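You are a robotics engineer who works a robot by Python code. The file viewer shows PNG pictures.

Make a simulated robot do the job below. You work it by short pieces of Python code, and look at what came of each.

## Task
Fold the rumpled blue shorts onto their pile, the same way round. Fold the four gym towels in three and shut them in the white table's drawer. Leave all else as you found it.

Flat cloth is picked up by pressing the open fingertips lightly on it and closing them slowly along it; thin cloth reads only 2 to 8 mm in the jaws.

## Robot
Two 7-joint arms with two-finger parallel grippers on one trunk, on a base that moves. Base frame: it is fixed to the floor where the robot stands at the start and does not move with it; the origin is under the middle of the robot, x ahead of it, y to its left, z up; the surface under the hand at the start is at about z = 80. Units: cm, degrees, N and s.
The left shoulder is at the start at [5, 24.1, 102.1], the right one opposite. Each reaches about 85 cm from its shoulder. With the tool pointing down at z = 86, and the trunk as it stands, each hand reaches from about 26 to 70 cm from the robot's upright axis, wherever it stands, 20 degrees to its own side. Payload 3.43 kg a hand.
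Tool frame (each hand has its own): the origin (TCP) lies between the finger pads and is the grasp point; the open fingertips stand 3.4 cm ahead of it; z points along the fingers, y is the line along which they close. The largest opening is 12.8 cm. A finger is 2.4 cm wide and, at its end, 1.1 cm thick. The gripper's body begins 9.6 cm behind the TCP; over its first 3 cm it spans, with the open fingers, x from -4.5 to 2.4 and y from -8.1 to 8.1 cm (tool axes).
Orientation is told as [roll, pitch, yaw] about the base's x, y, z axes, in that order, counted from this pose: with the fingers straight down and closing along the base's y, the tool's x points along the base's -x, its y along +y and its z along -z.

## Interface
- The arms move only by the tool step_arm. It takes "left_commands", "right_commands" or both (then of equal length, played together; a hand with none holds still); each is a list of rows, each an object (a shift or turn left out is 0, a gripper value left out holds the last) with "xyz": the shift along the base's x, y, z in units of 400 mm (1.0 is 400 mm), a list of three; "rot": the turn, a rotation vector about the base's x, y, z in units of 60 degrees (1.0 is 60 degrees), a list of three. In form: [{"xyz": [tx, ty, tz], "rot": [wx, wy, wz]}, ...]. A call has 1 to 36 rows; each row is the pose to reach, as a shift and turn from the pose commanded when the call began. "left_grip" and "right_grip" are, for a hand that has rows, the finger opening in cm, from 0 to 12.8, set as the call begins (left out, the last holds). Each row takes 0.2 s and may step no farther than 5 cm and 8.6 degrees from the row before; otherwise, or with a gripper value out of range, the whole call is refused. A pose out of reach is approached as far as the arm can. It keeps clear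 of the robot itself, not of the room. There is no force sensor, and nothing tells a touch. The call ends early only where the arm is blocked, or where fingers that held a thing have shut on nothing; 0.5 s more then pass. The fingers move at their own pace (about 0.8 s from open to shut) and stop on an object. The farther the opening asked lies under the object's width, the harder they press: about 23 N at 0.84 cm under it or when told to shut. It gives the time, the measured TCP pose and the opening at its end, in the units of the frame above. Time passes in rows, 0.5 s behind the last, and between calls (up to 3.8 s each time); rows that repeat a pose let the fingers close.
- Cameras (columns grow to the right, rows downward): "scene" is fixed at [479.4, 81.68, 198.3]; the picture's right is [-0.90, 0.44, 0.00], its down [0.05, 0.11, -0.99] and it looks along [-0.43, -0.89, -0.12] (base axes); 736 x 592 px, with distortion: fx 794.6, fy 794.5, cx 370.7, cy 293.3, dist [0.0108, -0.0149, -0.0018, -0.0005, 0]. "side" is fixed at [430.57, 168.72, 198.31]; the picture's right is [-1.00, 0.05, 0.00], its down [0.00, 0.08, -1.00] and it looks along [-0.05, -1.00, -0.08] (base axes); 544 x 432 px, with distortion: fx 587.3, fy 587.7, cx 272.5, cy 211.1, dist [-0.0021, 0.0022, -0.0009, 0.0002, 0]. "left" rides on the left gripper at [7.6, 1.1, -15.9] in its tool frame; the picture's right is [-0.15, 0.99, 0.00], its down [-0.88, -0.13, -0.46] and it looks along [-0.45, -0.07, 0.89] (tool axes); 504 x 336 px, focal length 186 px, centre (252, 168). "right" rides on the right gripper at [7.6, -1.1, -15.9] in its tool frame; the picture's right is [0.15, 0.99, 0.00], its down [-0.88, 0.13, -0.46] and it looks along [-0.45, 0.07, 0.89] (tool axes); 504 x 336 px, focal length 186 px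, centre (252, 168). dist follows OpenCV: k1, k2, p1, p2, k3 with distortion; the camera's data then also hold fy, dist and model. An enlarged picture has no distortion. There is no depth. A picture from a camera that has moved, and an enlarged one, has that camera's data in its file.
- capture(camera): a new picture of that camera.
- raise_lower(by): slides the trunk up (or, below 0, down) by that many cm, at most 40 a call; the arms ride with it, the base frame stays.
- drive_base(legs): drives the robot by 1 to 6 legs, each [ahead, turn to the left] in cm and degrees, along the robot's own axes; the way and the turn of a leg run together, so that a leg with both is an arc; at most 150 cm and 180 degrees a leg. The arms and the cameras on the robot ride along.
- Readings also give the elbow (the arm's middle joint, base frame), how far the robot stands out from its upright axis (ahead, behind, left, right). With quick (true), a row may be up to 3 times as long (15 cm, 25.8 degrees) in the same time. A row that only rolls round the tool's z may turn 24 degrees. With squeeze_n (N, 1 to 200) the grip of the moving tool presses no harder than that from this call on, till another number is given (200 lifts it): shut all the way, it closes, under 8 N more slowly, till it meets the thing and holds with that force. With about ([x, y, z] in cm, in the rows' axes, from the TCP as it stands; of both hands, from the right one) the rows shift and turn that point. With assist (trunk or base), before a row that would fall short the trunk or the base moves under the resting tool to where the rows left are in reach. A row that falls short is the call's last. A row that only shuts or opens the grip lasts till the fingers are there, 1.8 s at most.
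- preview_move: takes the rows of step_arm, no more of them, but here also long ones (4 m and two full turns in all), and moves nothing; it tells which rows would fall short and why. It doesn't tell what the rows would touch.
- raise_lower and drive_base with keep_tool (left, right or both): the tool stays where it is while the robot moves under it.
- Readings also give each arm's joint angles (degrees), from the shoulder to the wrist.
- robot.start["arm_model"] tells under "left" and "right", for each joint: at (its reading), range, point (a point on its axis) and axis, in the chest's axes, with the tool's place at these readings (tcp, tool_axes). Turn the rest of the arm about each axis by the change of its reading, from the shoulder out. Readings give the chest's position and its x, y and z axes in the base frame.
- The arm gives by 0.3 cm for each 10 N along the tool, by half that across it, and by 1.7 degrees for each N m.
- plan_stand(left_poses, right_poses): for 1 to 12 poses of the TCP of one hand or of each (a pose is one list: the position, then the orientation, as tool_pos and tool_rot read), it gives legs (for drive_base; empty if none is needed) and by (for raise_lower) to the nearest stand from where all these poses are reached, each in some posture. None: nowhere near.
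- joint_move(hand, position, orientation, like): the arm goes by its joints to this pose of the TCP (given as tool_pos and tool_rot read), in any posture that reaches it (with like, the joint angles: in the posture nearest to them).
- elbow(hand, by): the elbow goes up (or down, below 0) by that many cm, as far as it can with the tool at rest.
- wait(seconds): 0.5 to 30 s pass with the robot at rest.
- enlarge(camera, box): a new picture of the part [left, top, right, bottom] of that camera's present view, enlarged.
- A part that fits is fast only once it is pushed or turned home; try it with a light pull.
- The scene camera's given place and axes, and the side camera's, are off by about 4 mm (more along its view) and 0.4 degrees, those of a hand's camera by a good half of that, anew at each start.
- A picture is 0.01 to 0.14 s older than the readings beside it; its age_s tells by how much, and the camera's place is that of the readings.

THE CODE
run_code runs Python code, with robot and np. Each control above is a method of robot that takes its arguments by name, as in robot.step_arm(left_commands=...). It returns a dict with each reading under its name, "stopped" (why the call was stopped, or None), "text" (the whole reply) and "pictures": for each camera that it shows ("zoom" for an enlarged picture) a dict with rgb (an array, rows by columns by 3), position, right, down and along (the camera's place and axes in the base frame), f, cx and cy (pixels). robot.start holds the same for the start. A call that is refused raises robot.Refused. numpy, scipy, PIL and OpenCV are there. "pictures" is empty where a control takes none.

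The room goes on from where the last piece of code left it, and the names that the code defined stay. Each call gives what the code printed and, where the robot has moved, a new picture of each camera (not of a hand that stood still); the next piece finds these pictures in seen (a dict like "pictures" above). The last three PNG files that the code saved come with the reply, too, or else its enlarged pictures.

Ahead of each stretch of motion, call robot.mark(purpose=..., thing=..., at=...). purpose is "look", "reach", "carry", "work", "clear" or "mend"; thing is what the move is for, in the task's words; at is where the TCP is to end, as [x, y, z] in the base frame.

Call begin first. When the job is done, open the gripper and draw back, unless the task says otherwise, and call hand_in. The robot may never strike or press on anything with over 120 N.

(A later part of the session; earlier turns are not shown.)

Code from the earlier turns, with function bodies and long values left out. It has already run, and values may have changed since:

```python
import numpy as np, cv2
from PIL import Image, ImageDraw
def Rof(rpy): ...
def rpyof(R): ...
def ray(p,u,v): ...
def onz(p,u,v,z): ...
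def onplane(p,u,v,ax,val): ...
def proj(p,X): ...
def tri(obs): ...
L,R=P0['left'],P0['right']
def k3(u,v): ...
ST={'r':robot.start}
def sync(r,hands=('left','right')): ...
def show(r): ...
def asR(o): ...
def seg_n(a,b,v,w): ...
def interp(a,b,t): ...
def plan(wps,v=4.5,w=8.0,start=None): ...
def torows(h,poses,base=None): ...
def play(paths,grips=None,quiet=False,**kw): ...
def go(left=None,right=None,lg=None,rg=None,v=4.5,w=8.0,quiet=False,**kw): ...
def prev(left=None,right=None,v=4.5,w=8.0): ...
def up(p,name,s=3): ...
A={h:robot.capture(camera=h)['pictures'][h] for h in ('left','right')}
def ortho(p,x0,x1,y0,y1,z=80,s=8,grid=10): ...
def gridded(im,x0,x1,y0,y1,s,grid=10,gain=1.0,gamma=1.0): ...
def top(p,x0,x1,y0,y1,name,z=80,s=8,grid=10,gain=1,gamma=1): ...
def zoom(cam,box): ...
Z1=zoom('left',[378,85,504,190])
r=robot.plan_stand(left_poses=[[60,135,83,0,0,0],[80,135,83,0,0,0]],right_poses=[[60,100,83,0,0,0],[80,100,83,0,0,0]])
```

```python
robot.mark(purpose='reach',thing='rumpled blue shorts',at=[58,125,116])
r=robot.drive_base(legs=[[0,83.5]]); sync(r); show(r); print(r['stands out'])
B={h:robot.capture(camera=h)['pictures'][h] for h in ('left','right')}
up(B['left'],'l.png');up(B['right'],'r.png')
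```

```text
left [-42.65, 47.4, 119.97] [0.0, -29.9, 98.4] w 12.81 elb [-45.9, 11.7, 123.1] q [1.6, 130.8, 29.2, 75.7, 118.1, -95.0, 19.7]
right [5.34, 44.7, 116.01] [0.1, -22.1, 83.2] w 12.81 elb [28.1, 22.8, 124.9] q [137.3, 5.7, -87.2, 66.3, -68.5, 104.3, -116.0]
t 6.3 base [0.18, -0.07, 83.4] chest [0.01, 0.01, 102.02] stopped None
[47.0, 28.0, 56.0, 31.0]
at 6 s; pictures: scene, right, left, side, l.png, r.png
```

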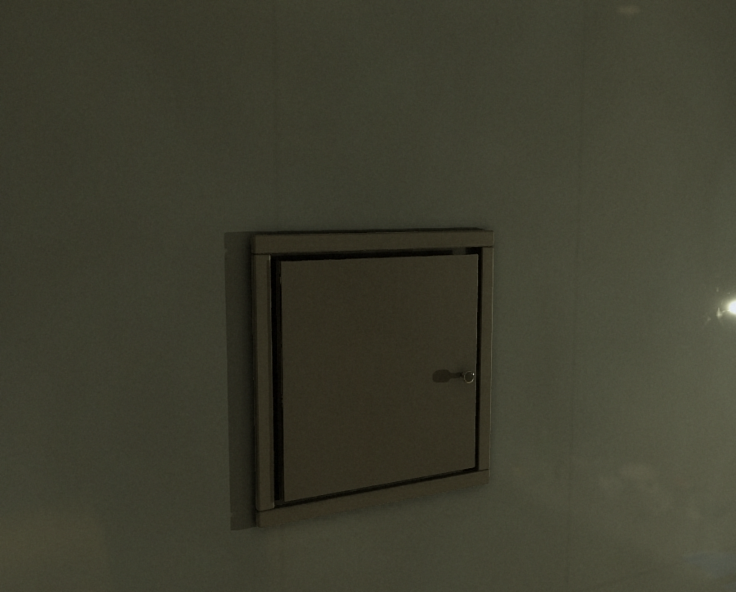

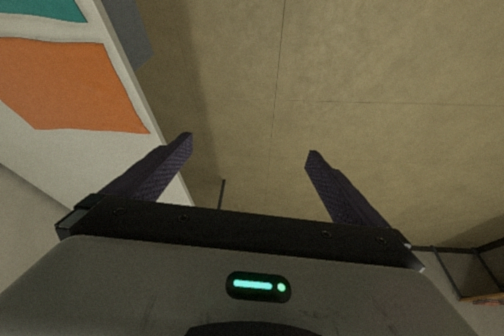

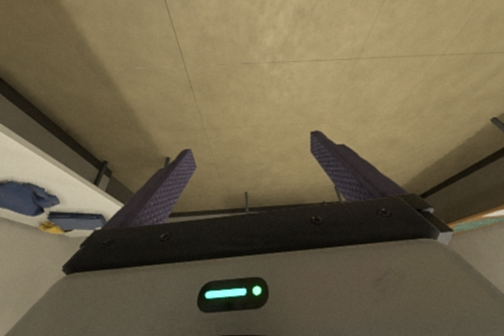

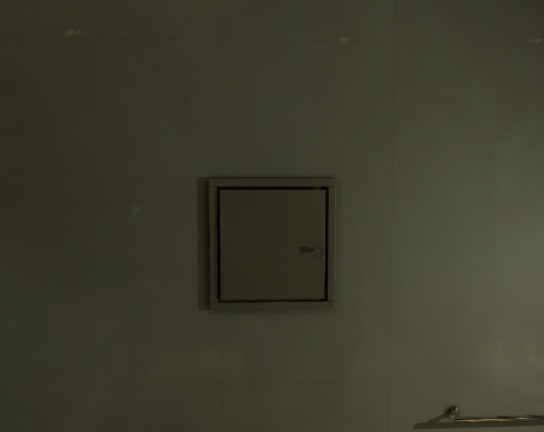

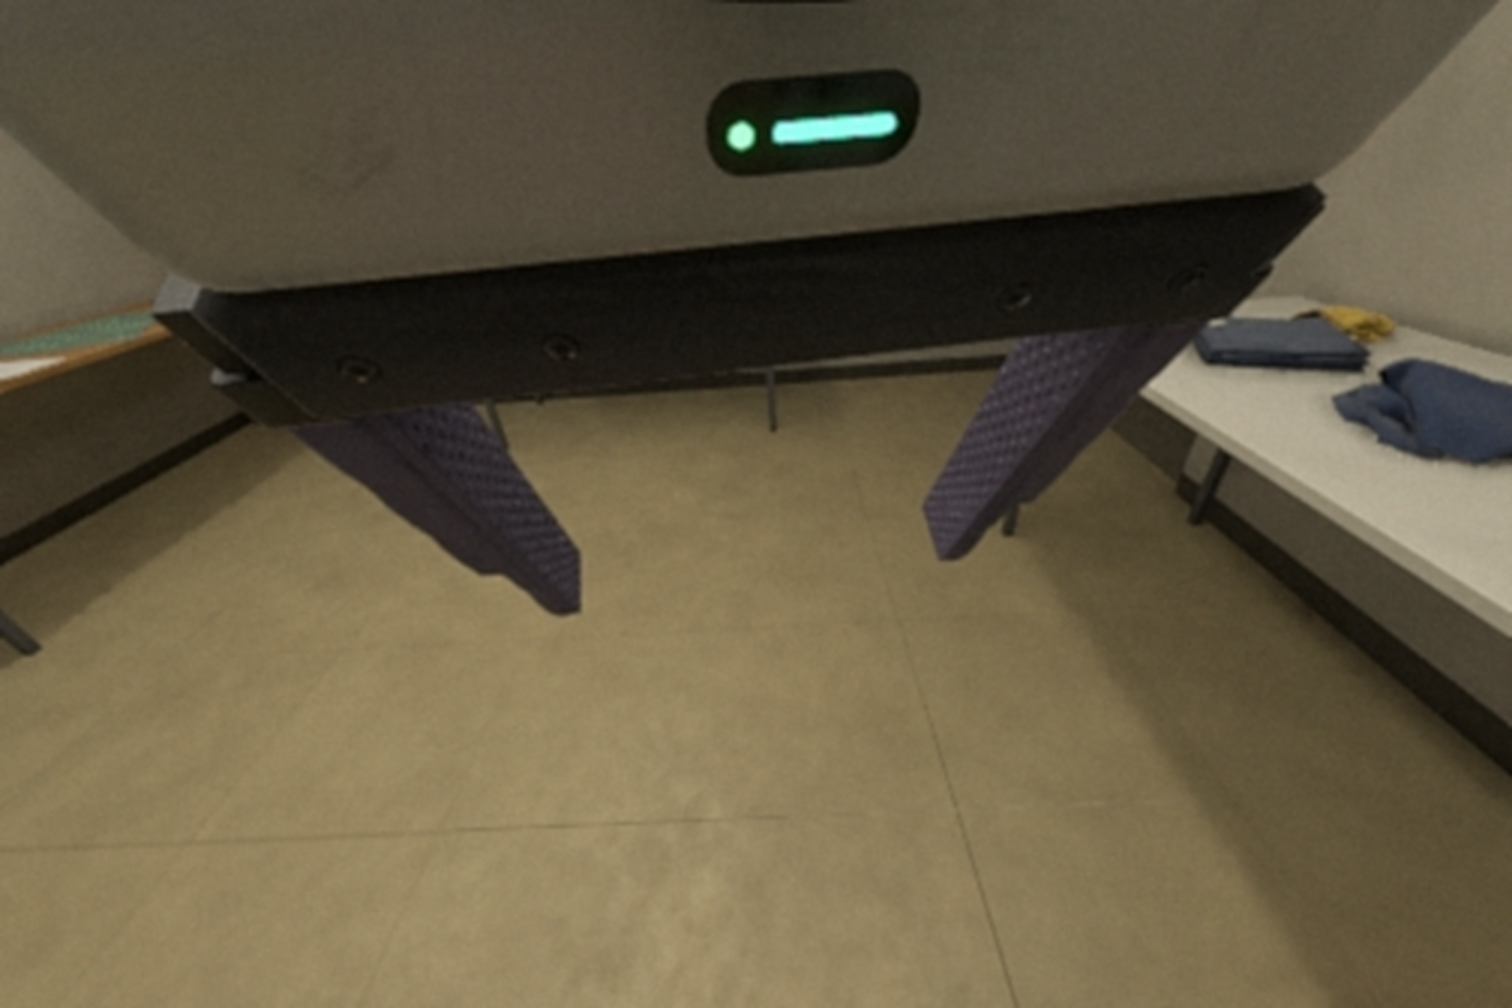

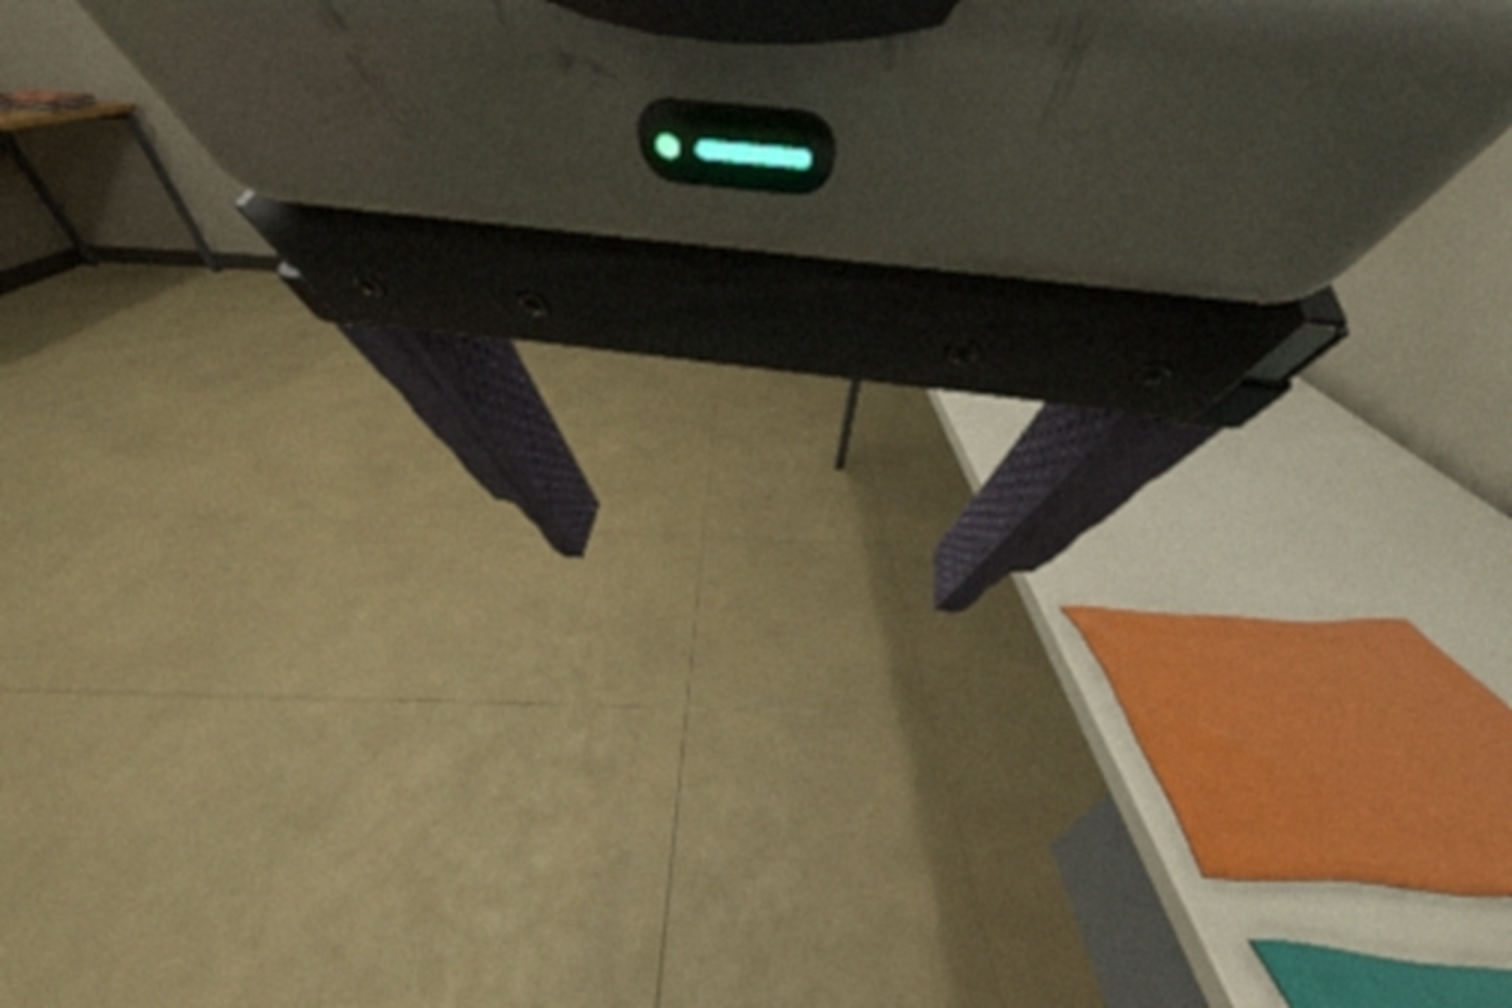

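```python
Za=zoom('left',[432,190,504,238]);up(Za,'a.png',2)
Zb=zoom('right',[432,280,504,328]);up(Zb,'b.png',2)
Zc=zoom('left',[0,170,110,244]);up(Zc,'c.png',2)
print(onz(B['left'],503-35/3,335-650/3,0),onz(B['left'],503-772/3,335-430/3,0),onz(B['left'],503-505/3,335-448/3,0),onz(B['right'],503-215/3,335-270/3,0),onz(B['right'],503-90/3,335-262/3,0),onz(B['left'],503-1195/3,335-522/3,0),onz(B['left'],503-1008/3,335-533/3,0))
```

```text
[-302.3   161.72    0.  ] [-46.09 299.62   0.  ] [-189.51  296.96    0.  ] [-308.07  359.88    0.  ] [-380.07  360.8     0.  ] [107.8  202.69   0.  ] [ 40.47 201.46   0.  ]
at 6 s; pictures: a.png, b.png, c.png
```

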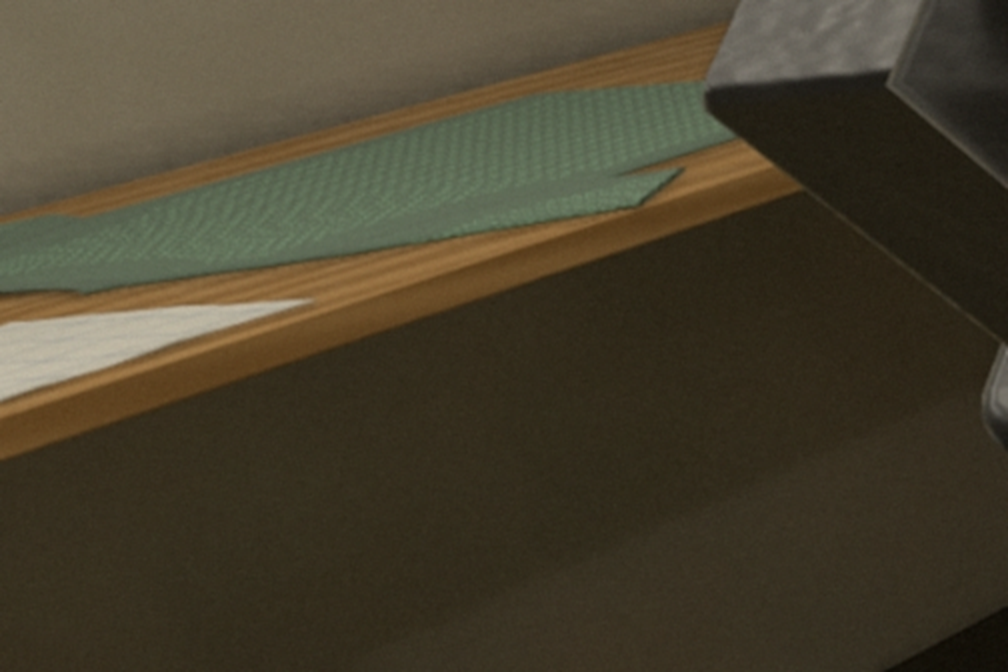

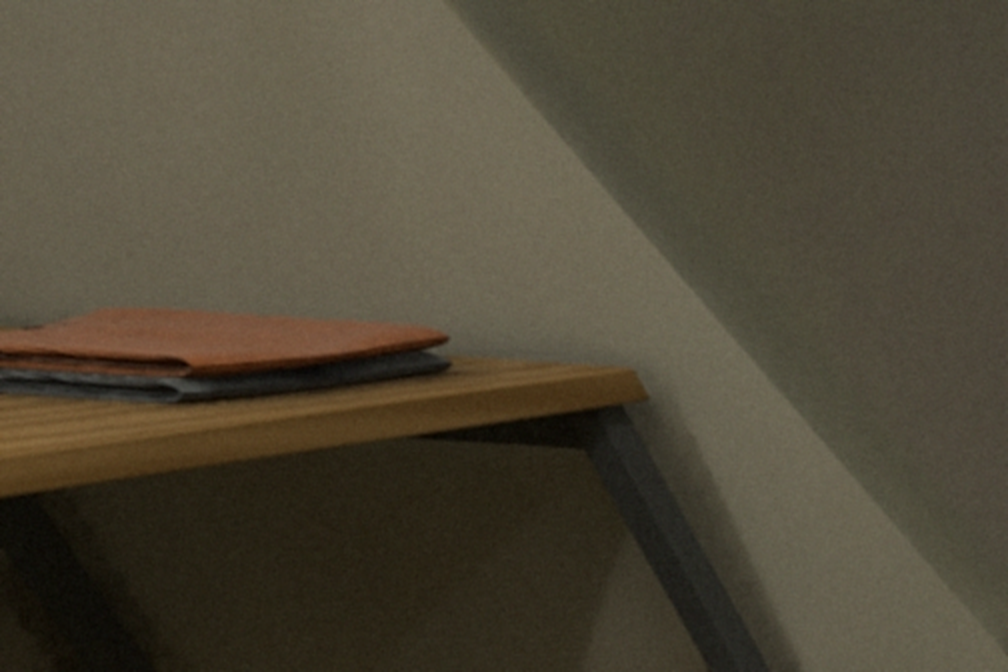

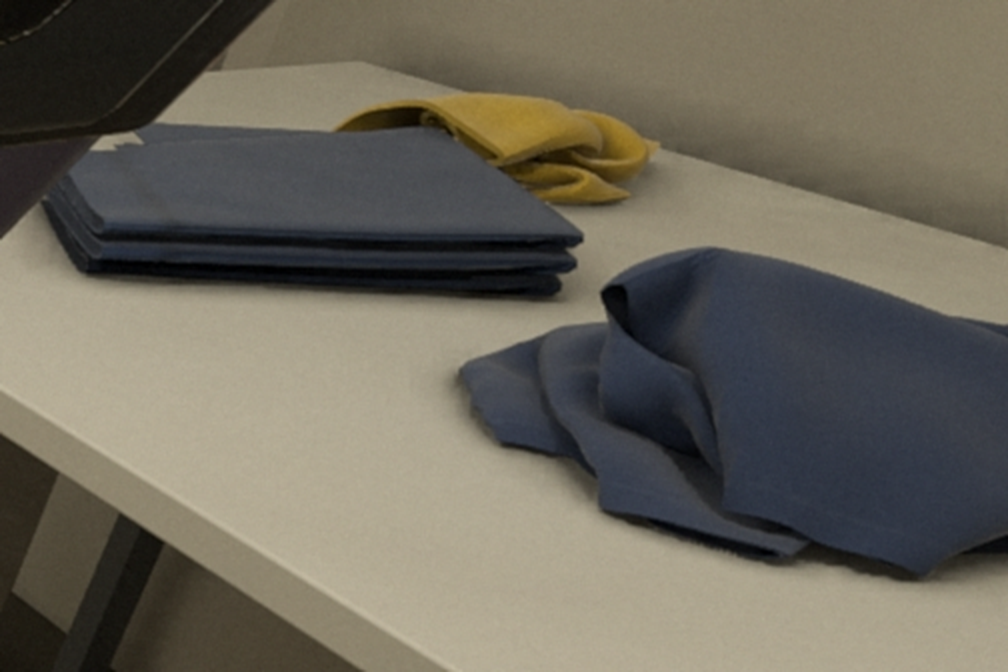

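```python
r=robot.drive_base(legs=[[119,0],[0,-82.4]]); sync(r); show(r); print(r['stands out'])
C={h:robot.capture(camera=h)['pictures'][h] for h in ('left','right')}
up(C['left'],'l.png');up(C['right'],'r.png')
```

```text
left [55.18, 167.45, 119.93] [0.0, -29.9, 16.5] w 12.81 elb [19.4, 165.6, 123.0] q [1.6, 130.8, 29.2, 75.7, 118.0, -95.0, 19.7]
right [59.25, 119.49, 116.03] [0.1, -22.1, 1.3] w 12.81 elb [40.8, 93.9, 124.9] q [137.3, 5.7, -87.1, 66.4, -68.5, 104.3, -116.0]
t 15.9 base [14.3, 118.43, 1.3] chest [14.25, 118.51, 102.02] stopped None
[47.0, 28.0, 56.0, 31.0]
at 16 s; pictures: scene, right, left, side, l.png, r.png
```

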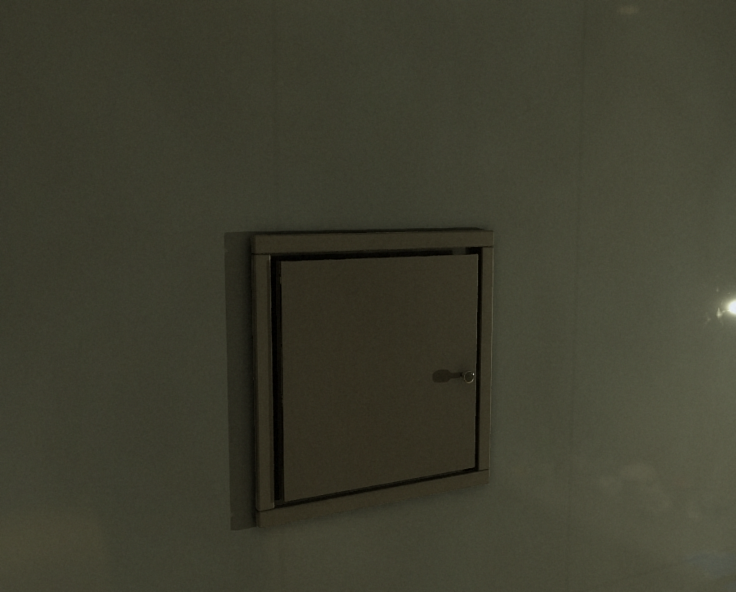

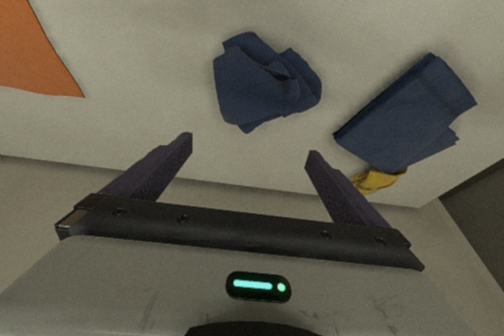

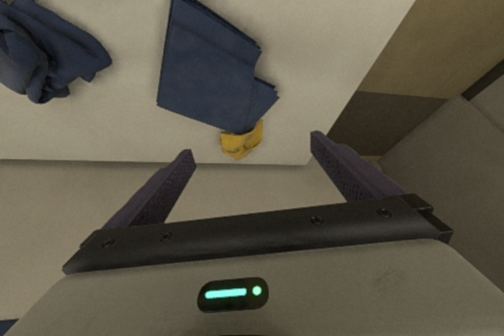

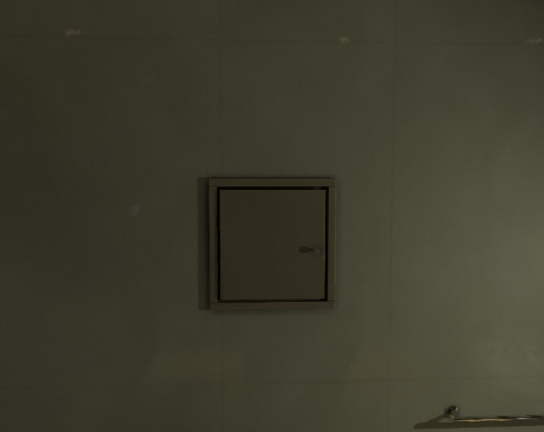

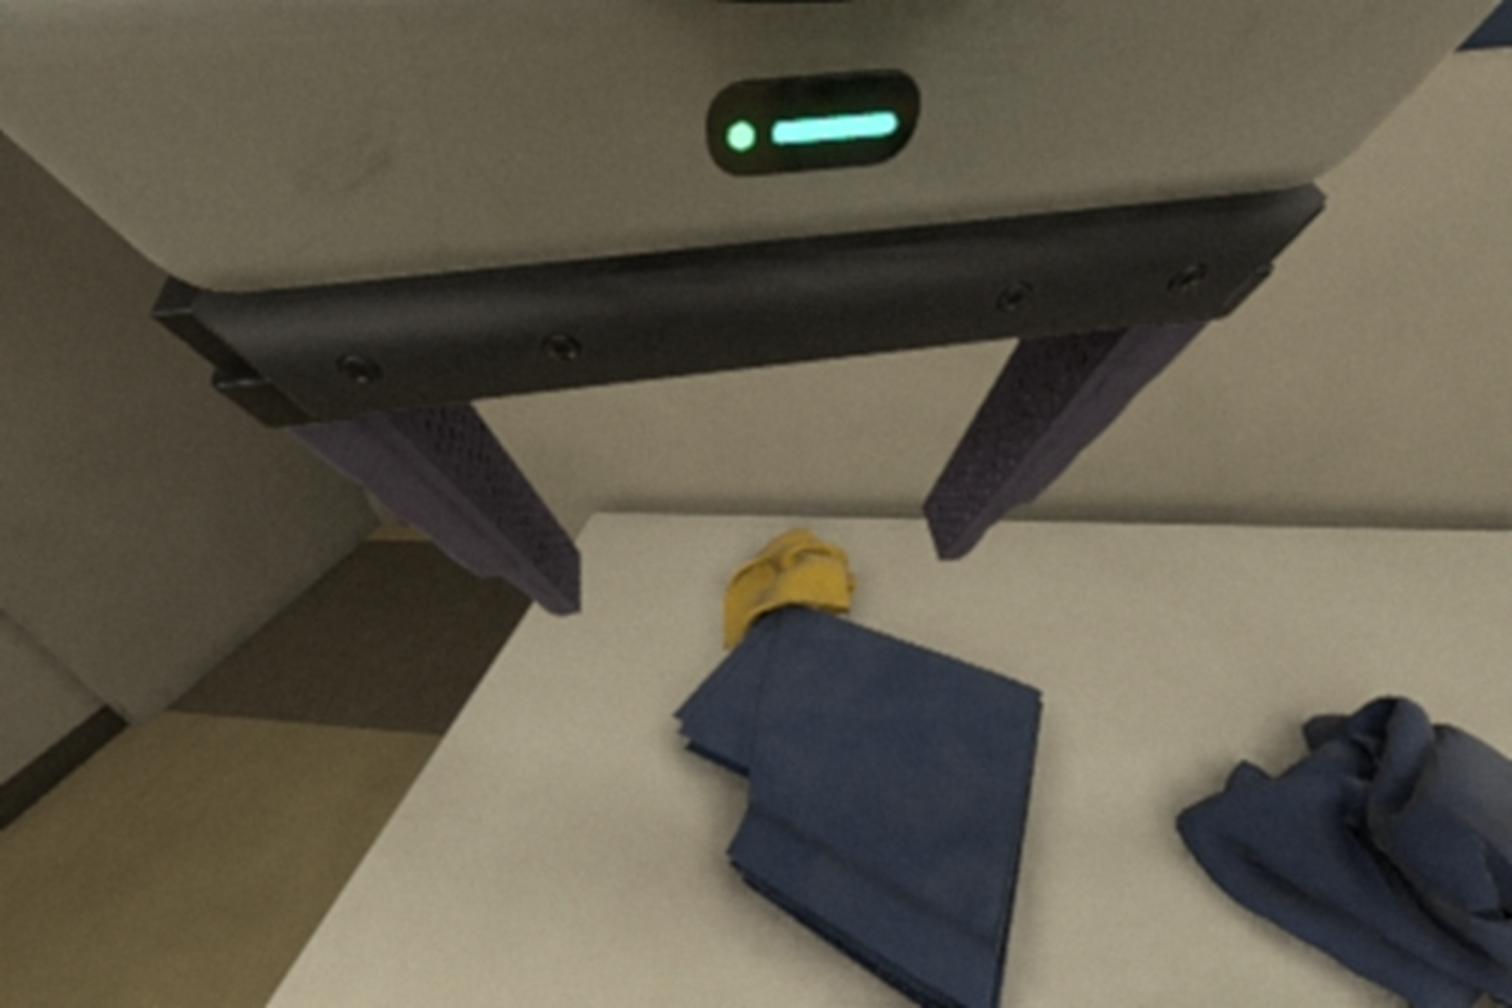

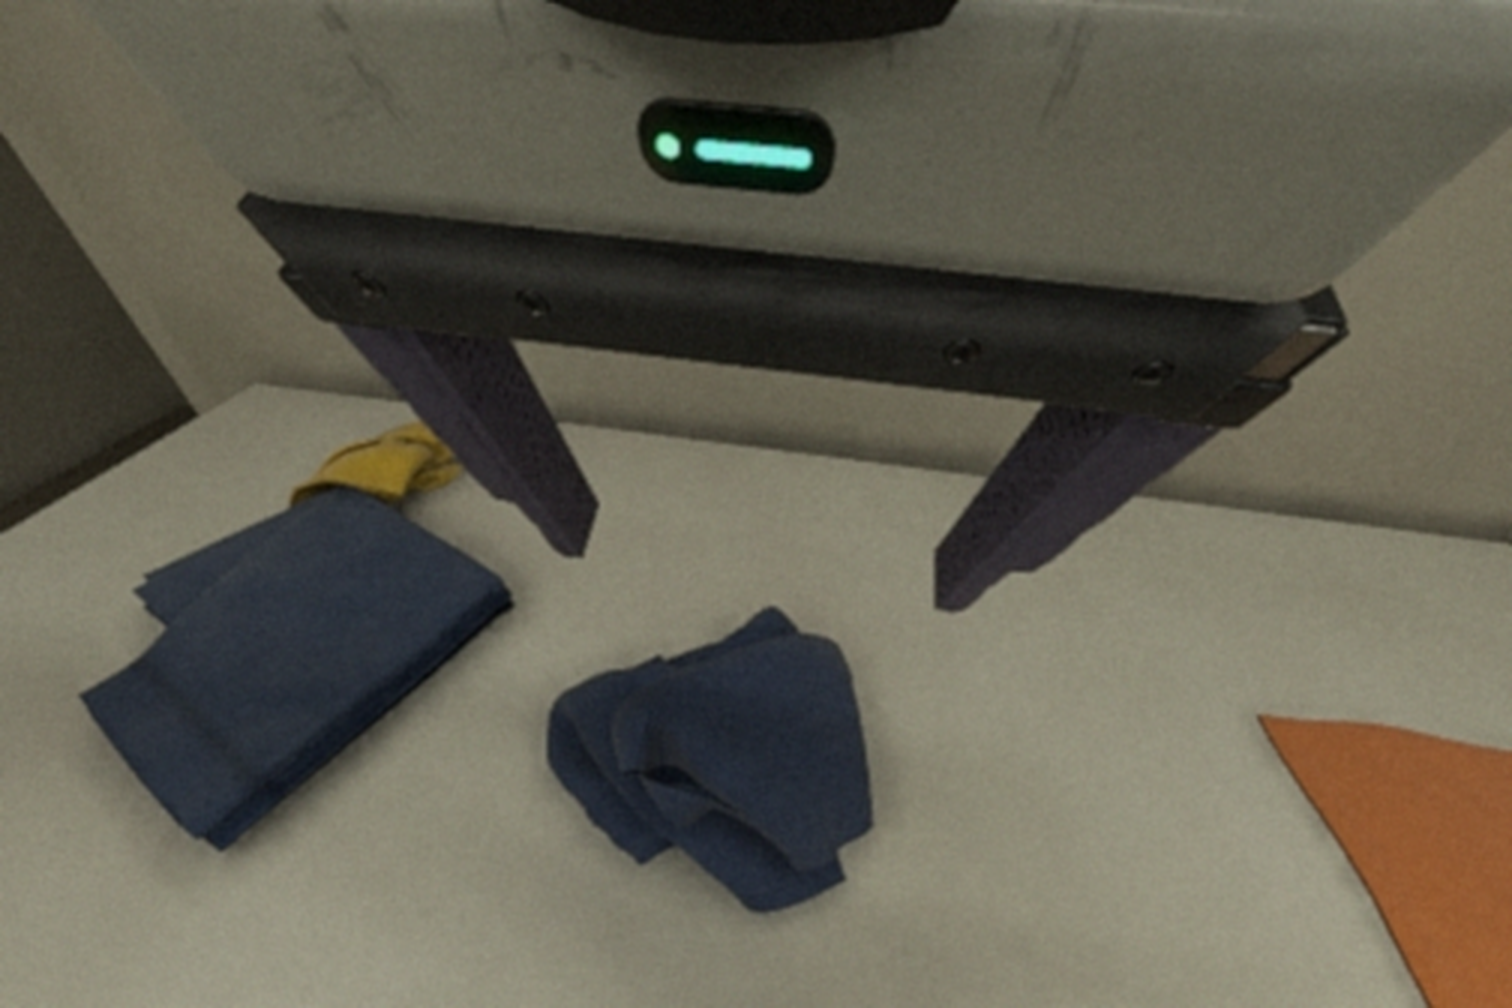

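```python
def hires(cam,box,n=2,m=2):
    """mosaic of enlargements -> single hi-res picture dict"""
    l,t,r_,b=box; w=(r_-l)/n; h=(b-t)/m
    zs=[robot.enlarge(camera=cam,box=[int(l+i*w),int(t+j*h),int(l+(i+1)*w),int(t+(j+1)*h)])['pictures']['zoom'] for j in range(m) for i in range(n)]
    f=zs[0]['f']; s=f/186.4
    W=int((r_-l)*s); H=int((b-t)*s)
    out=dict(zs[0]); out['cx']=(252-l)*s; out['cy']=(168-t)*s
    img=np.zeros((H,W,3),np.uint8)
    for z in zs:
        k=f/z['f']
        M=np.array([[k,0,out['cx']-k*z['cx']],[0,k,out['cy']-k*z['cy']]])
        wi=cv2.warpAffine(z['rgb'],M,(W,H),flags=cv2.INTER_LINEAR,borderMode=cv2.BORDER_REPLICATE)
        mk=cv2.warpAffine(np.ones(z['rgb'].shape[:2],np.uint8),M,(W,H),flags=cv2.INTER_NEAREST)>0
        mk=cv2.dilate(mk.astype(np.uint8),np.ones((3,3),np.uint8))>0
        img[mk]=wi[mk]
    out['rgb']=img; return out
def enh(im,gain=2.2,gamma=0.9): return (255*np.clip(im/255.*gain,0,1)**gamma).astype(np.uint8)
def upe(p,name,s=1,gain=2.2,gamma=0.9):
    q=dict(p); q['rgb']=enh(p['rgb'],gain,gamma); up(q,name,s)
HL=hires('left',[138,0,306,168],2,3); upe(HL,'a.png',1,1.8)
HR=hires('right',[318,40,486,208],2,3); upe(HR,'b.png',1,2.2)
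top(HR,35,100,140,195,'c.png',z=85,s=16,grid=5,gain=2.2)
```

```text
at 16 s; pictures: a.png, b.png, c.png
```

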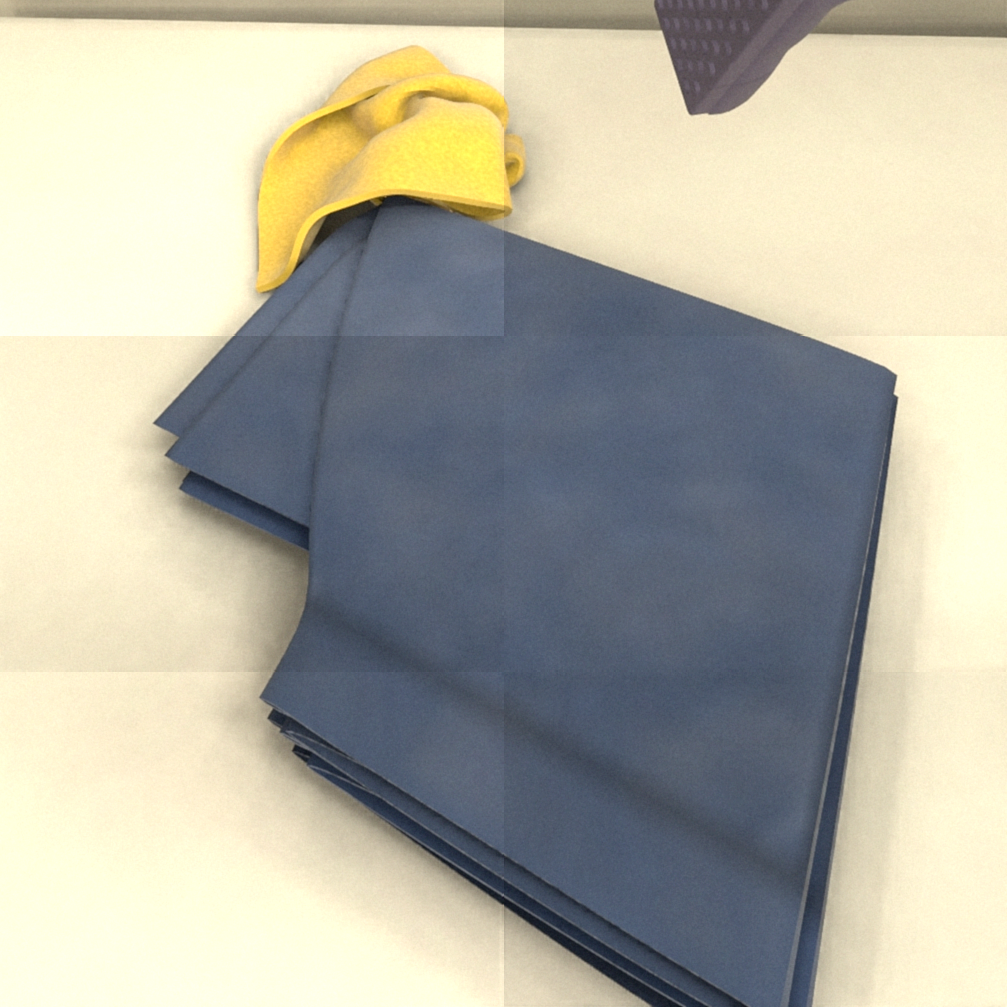

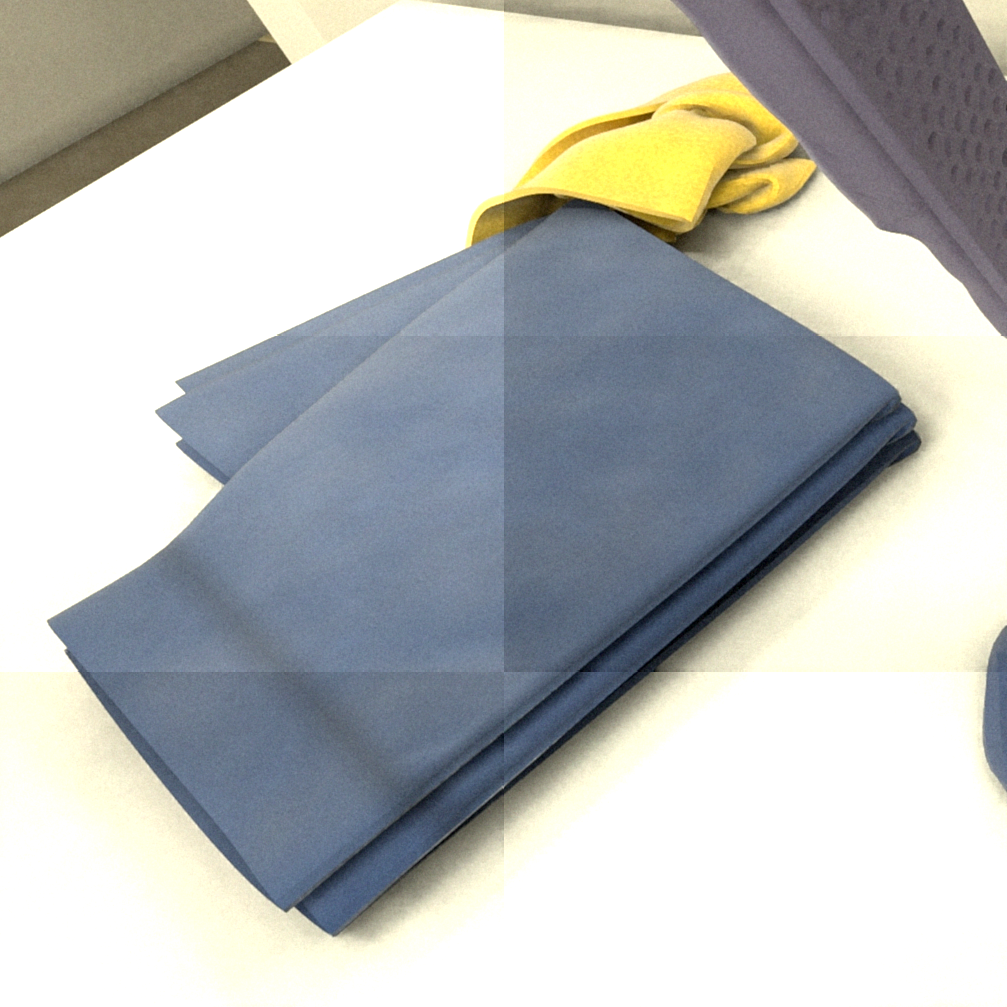

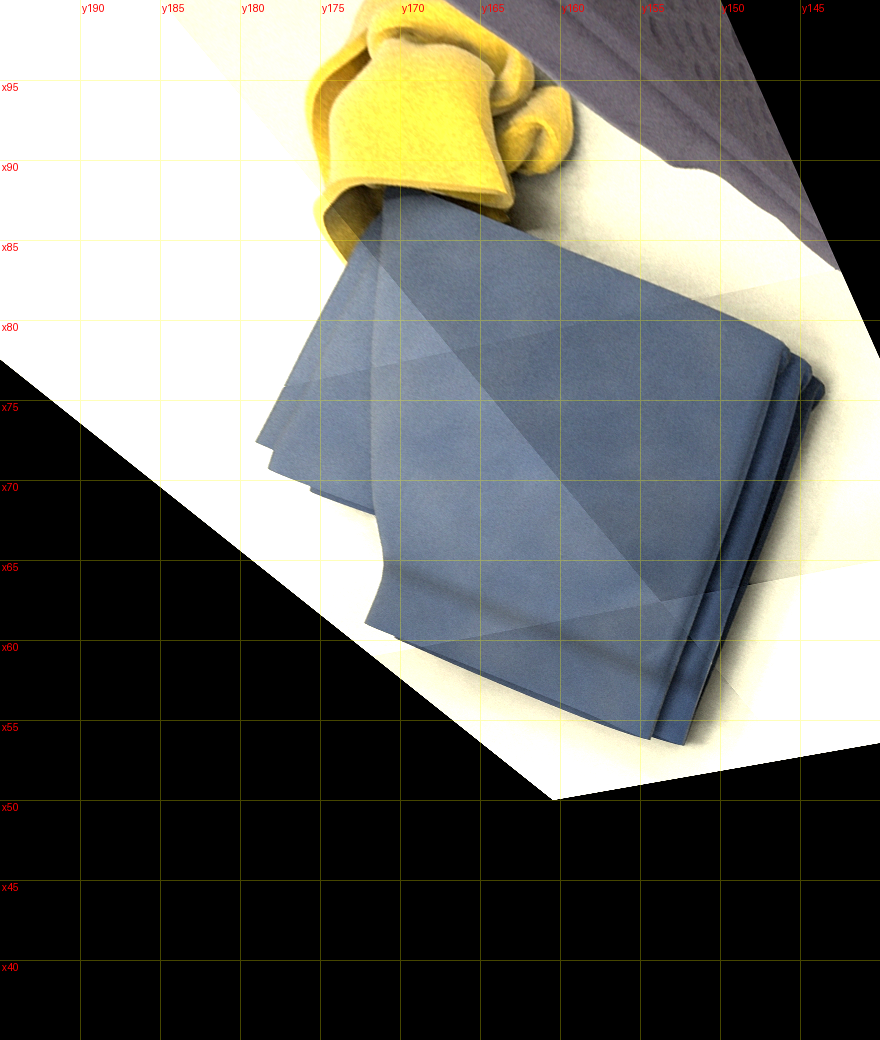

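```python
HR2=hires('right',[205,24,331,136],2,2); print(HR2['rgb'].shape,HR2['f']); upe(HR2,'a.png',1.2,3.0)
HL2=hires('left',[0,0,126,112],2,2); upe(HL2,'b.png',1.2,2.6)
top(HR2,50,92,100,145,'c.png',z=82,s=24,grid=5,gain=3)
```

```text
(671, 755, 3) 1118.3
at 16 s; pictures: a.png, b.png, c.png
```

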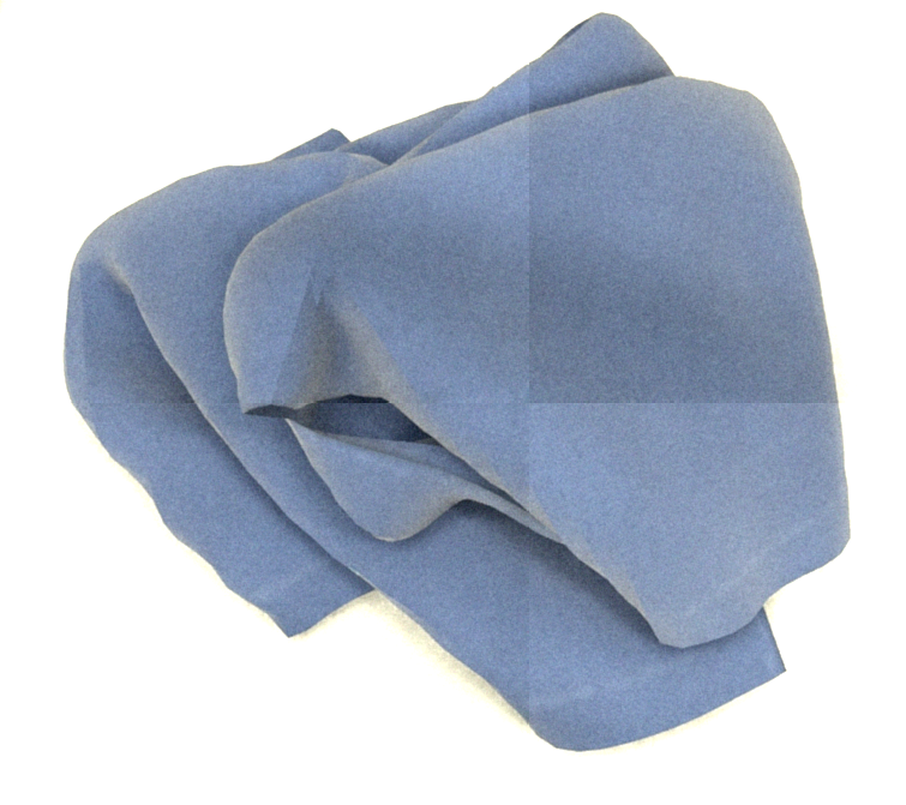

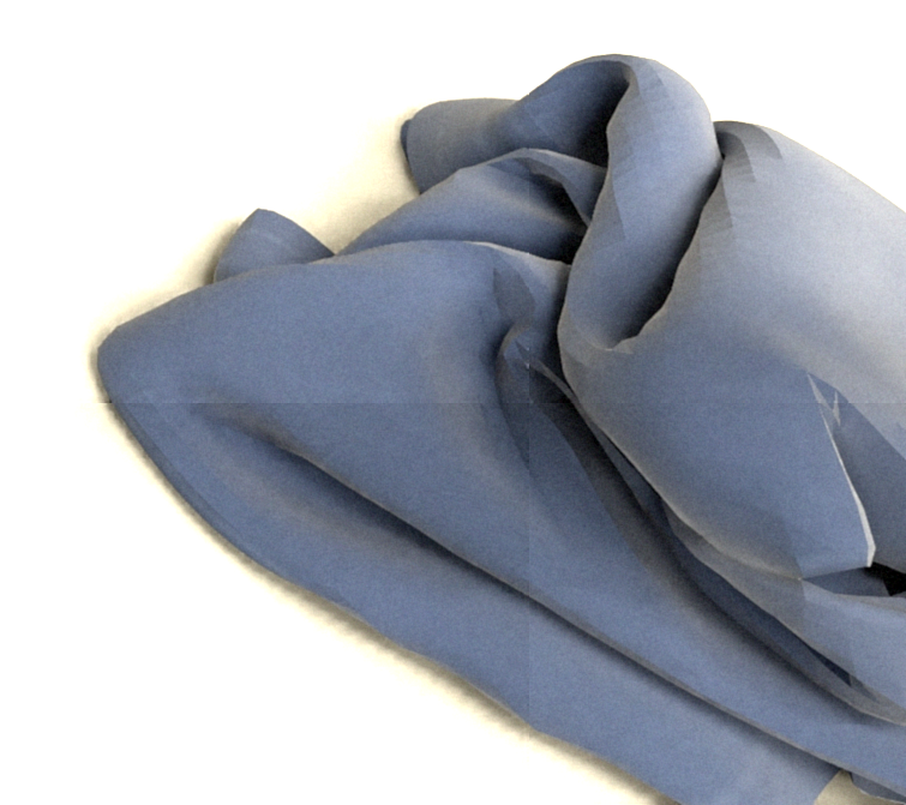

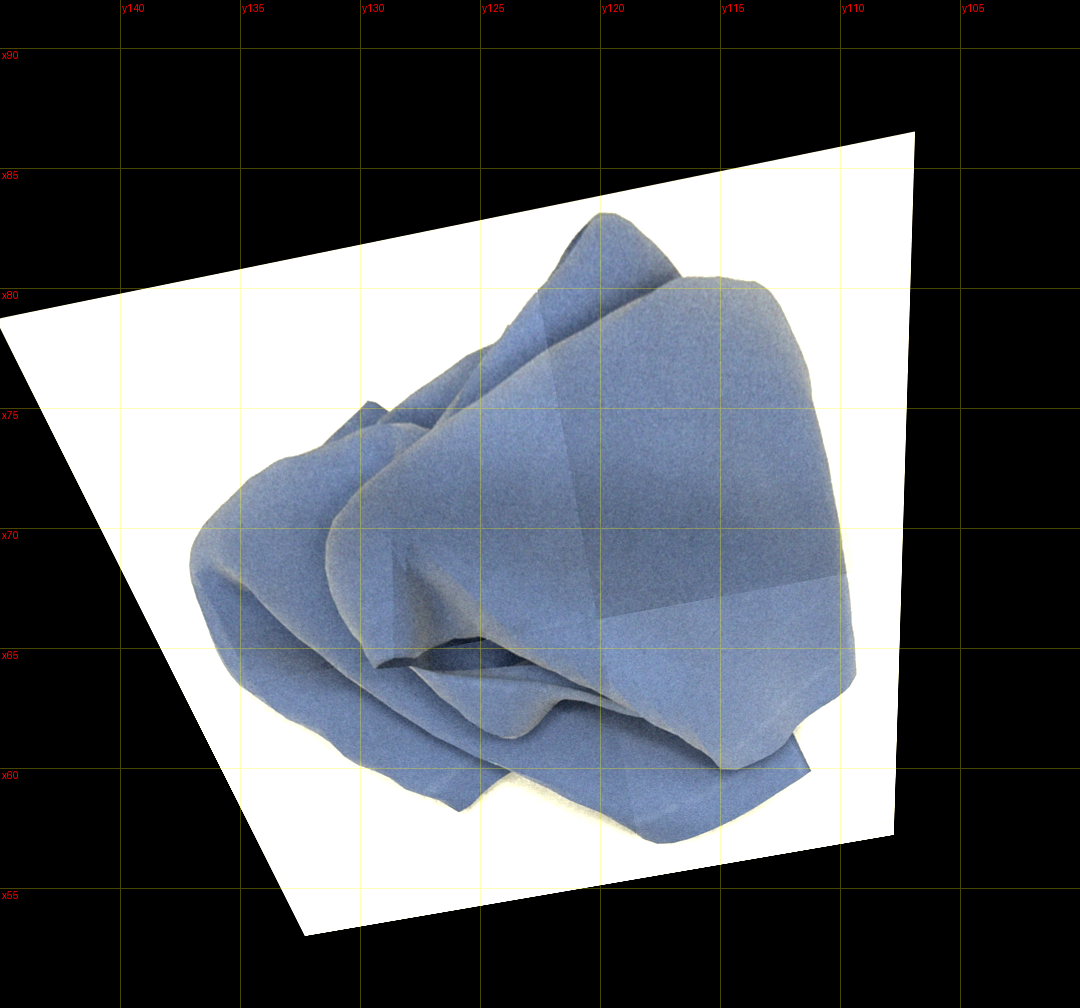

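```python
def zavg(cam,box,n=4):
    zs=[zoom(cam,box) for _ in range(n)]
    z=dict(zs[0]); z['rgbf']=np.mean([q['rgb'].astype(float) for q in zs],0); z['rgb']=z['rgbf'].round().astype(np.uint8); return z
def stretch(z,name,s=2,hp=0):
    g=z['rgbf'] if 'rgbf' in z else z['rgb'].astype(float)
    m=(g[...,2]>g[...,0]*1.05)
    lum=g.mean(-1); lum=cv2.GaussianBlur(lum,(0,0),0.8)
    lo,hi=np.percentile(lum[m],[1,99.7])
    o=np.clip((lum-lo)/(hi-lo),0,1)
    if hp:
        b=cv2.GaussianBlur(o*m,(0,0),hp)/np.maximum(cv2.GaussianBlur(m*1.0,(0,0),hp),1e-3)
        o=np.where(m,np.clip(0.5+(o-b)*3+(b-.5)*.5,0,1),1)
    im=Image.fromarray((o*255).astype(np.uint8)).rotate(180); im.resize((int(im.width*s),int(im.height*s)),Image.LANCZOS).save(name)
Z=zavg('right',[210,26,294,82]); stretch(Z,'a.png',2.5,12)
Z2=zavg('right',[246,36,330,92]); stretch(Z2,'b.png',2.5,12)
Z3=zavg('left',[0,0,84,56]); stretch(Z3,'c.png',2.5,12)
```

```text
at 16 s; pictures: a.png, b.png, c.png
```

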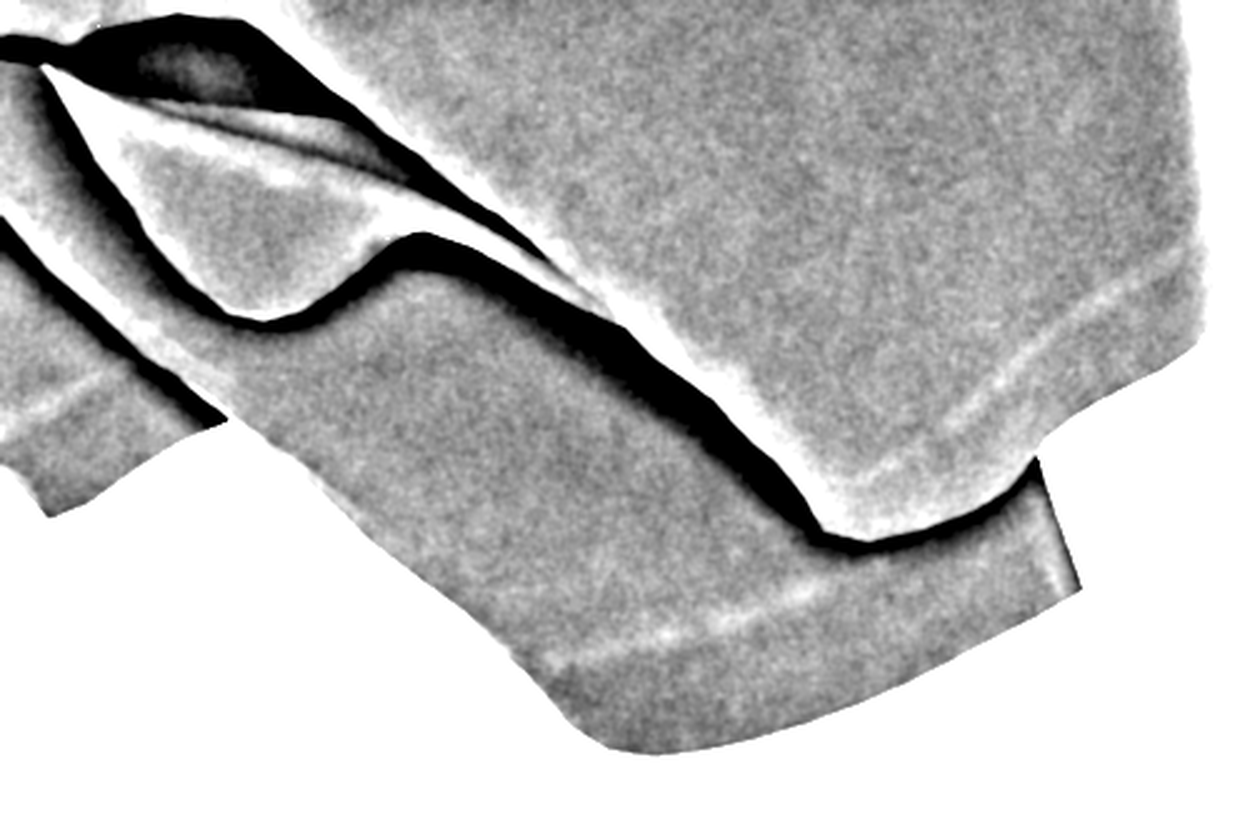

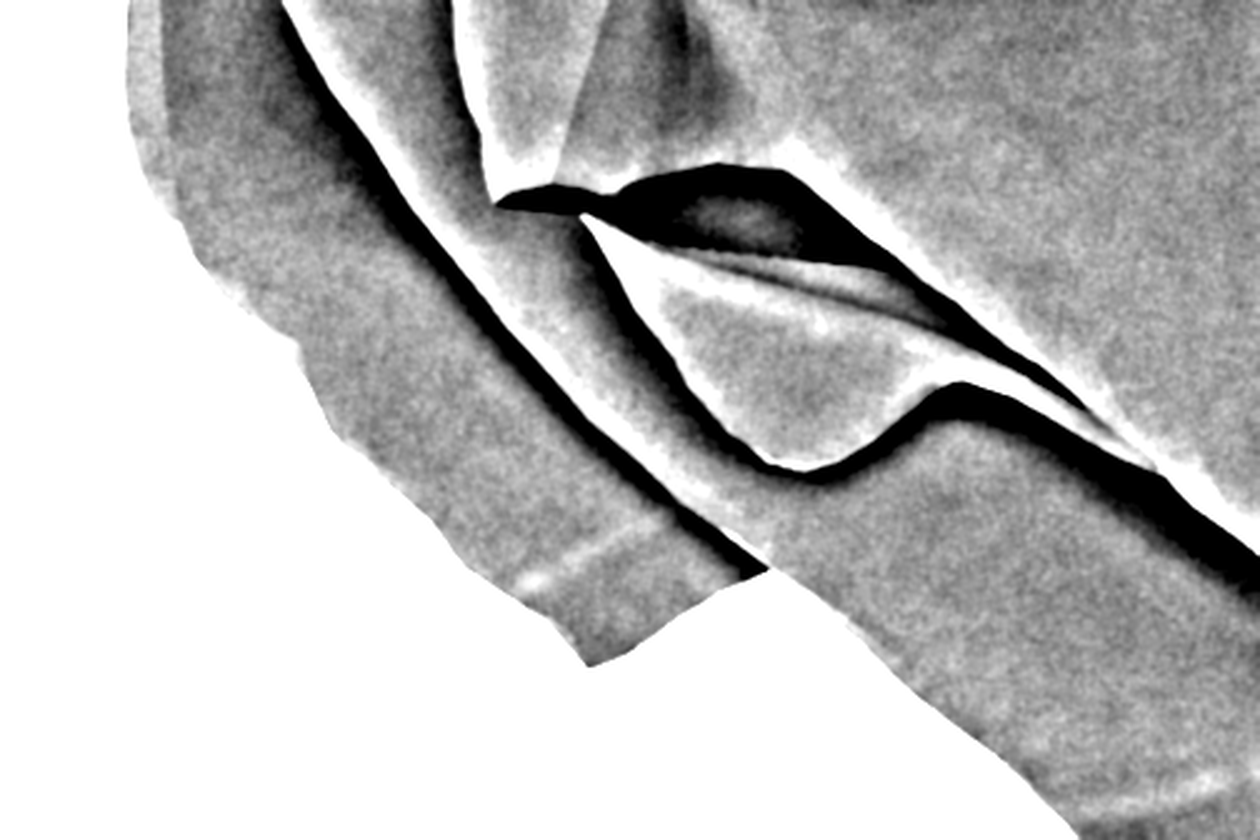

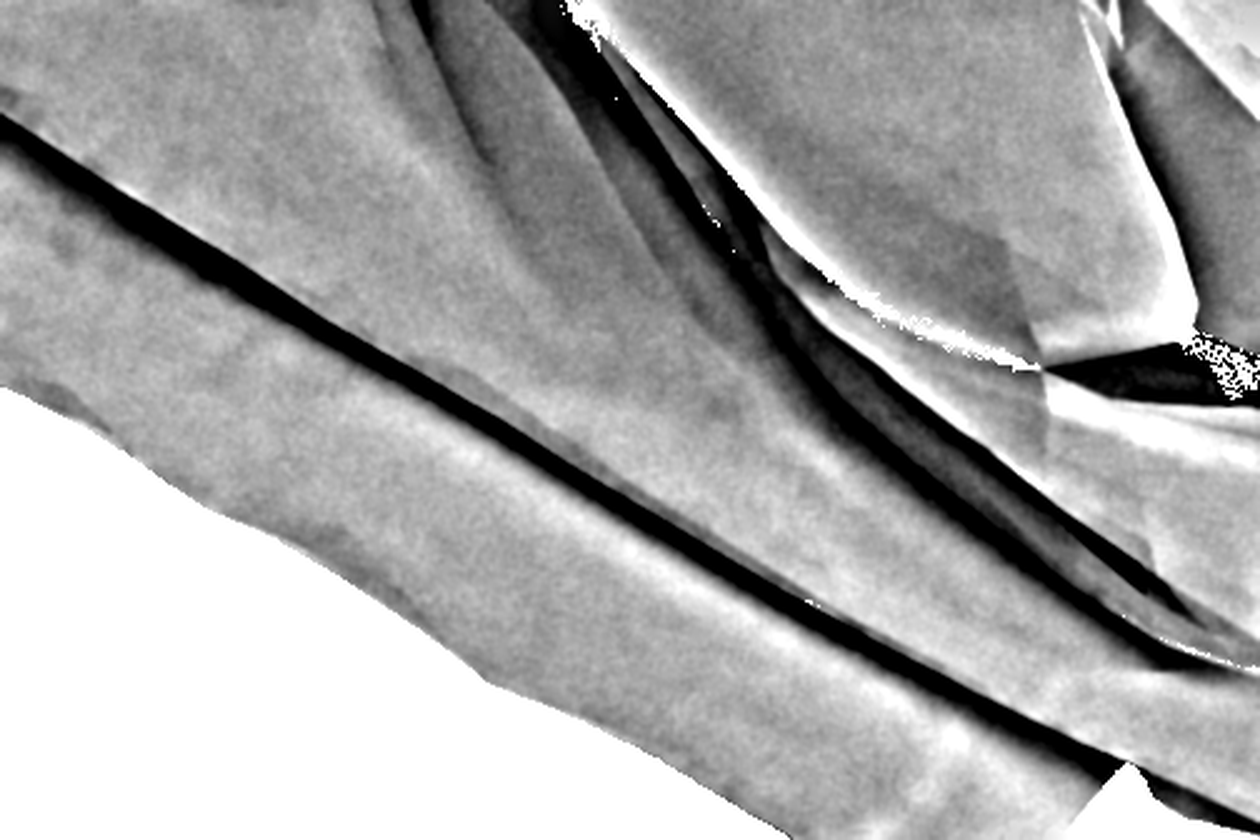

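```python
Z3=zavg('left',[30,58,114,114]); stretch(Z3,'a.png',2.5,0); stretch(Z3,'b.png',2.5,14)
Z4=zavg('right',[228,80,312,136]); stretch(Z4,'c.png',2.5,14)
```

```text
at 16 s; pictures: a.png, b.png, c.png
```

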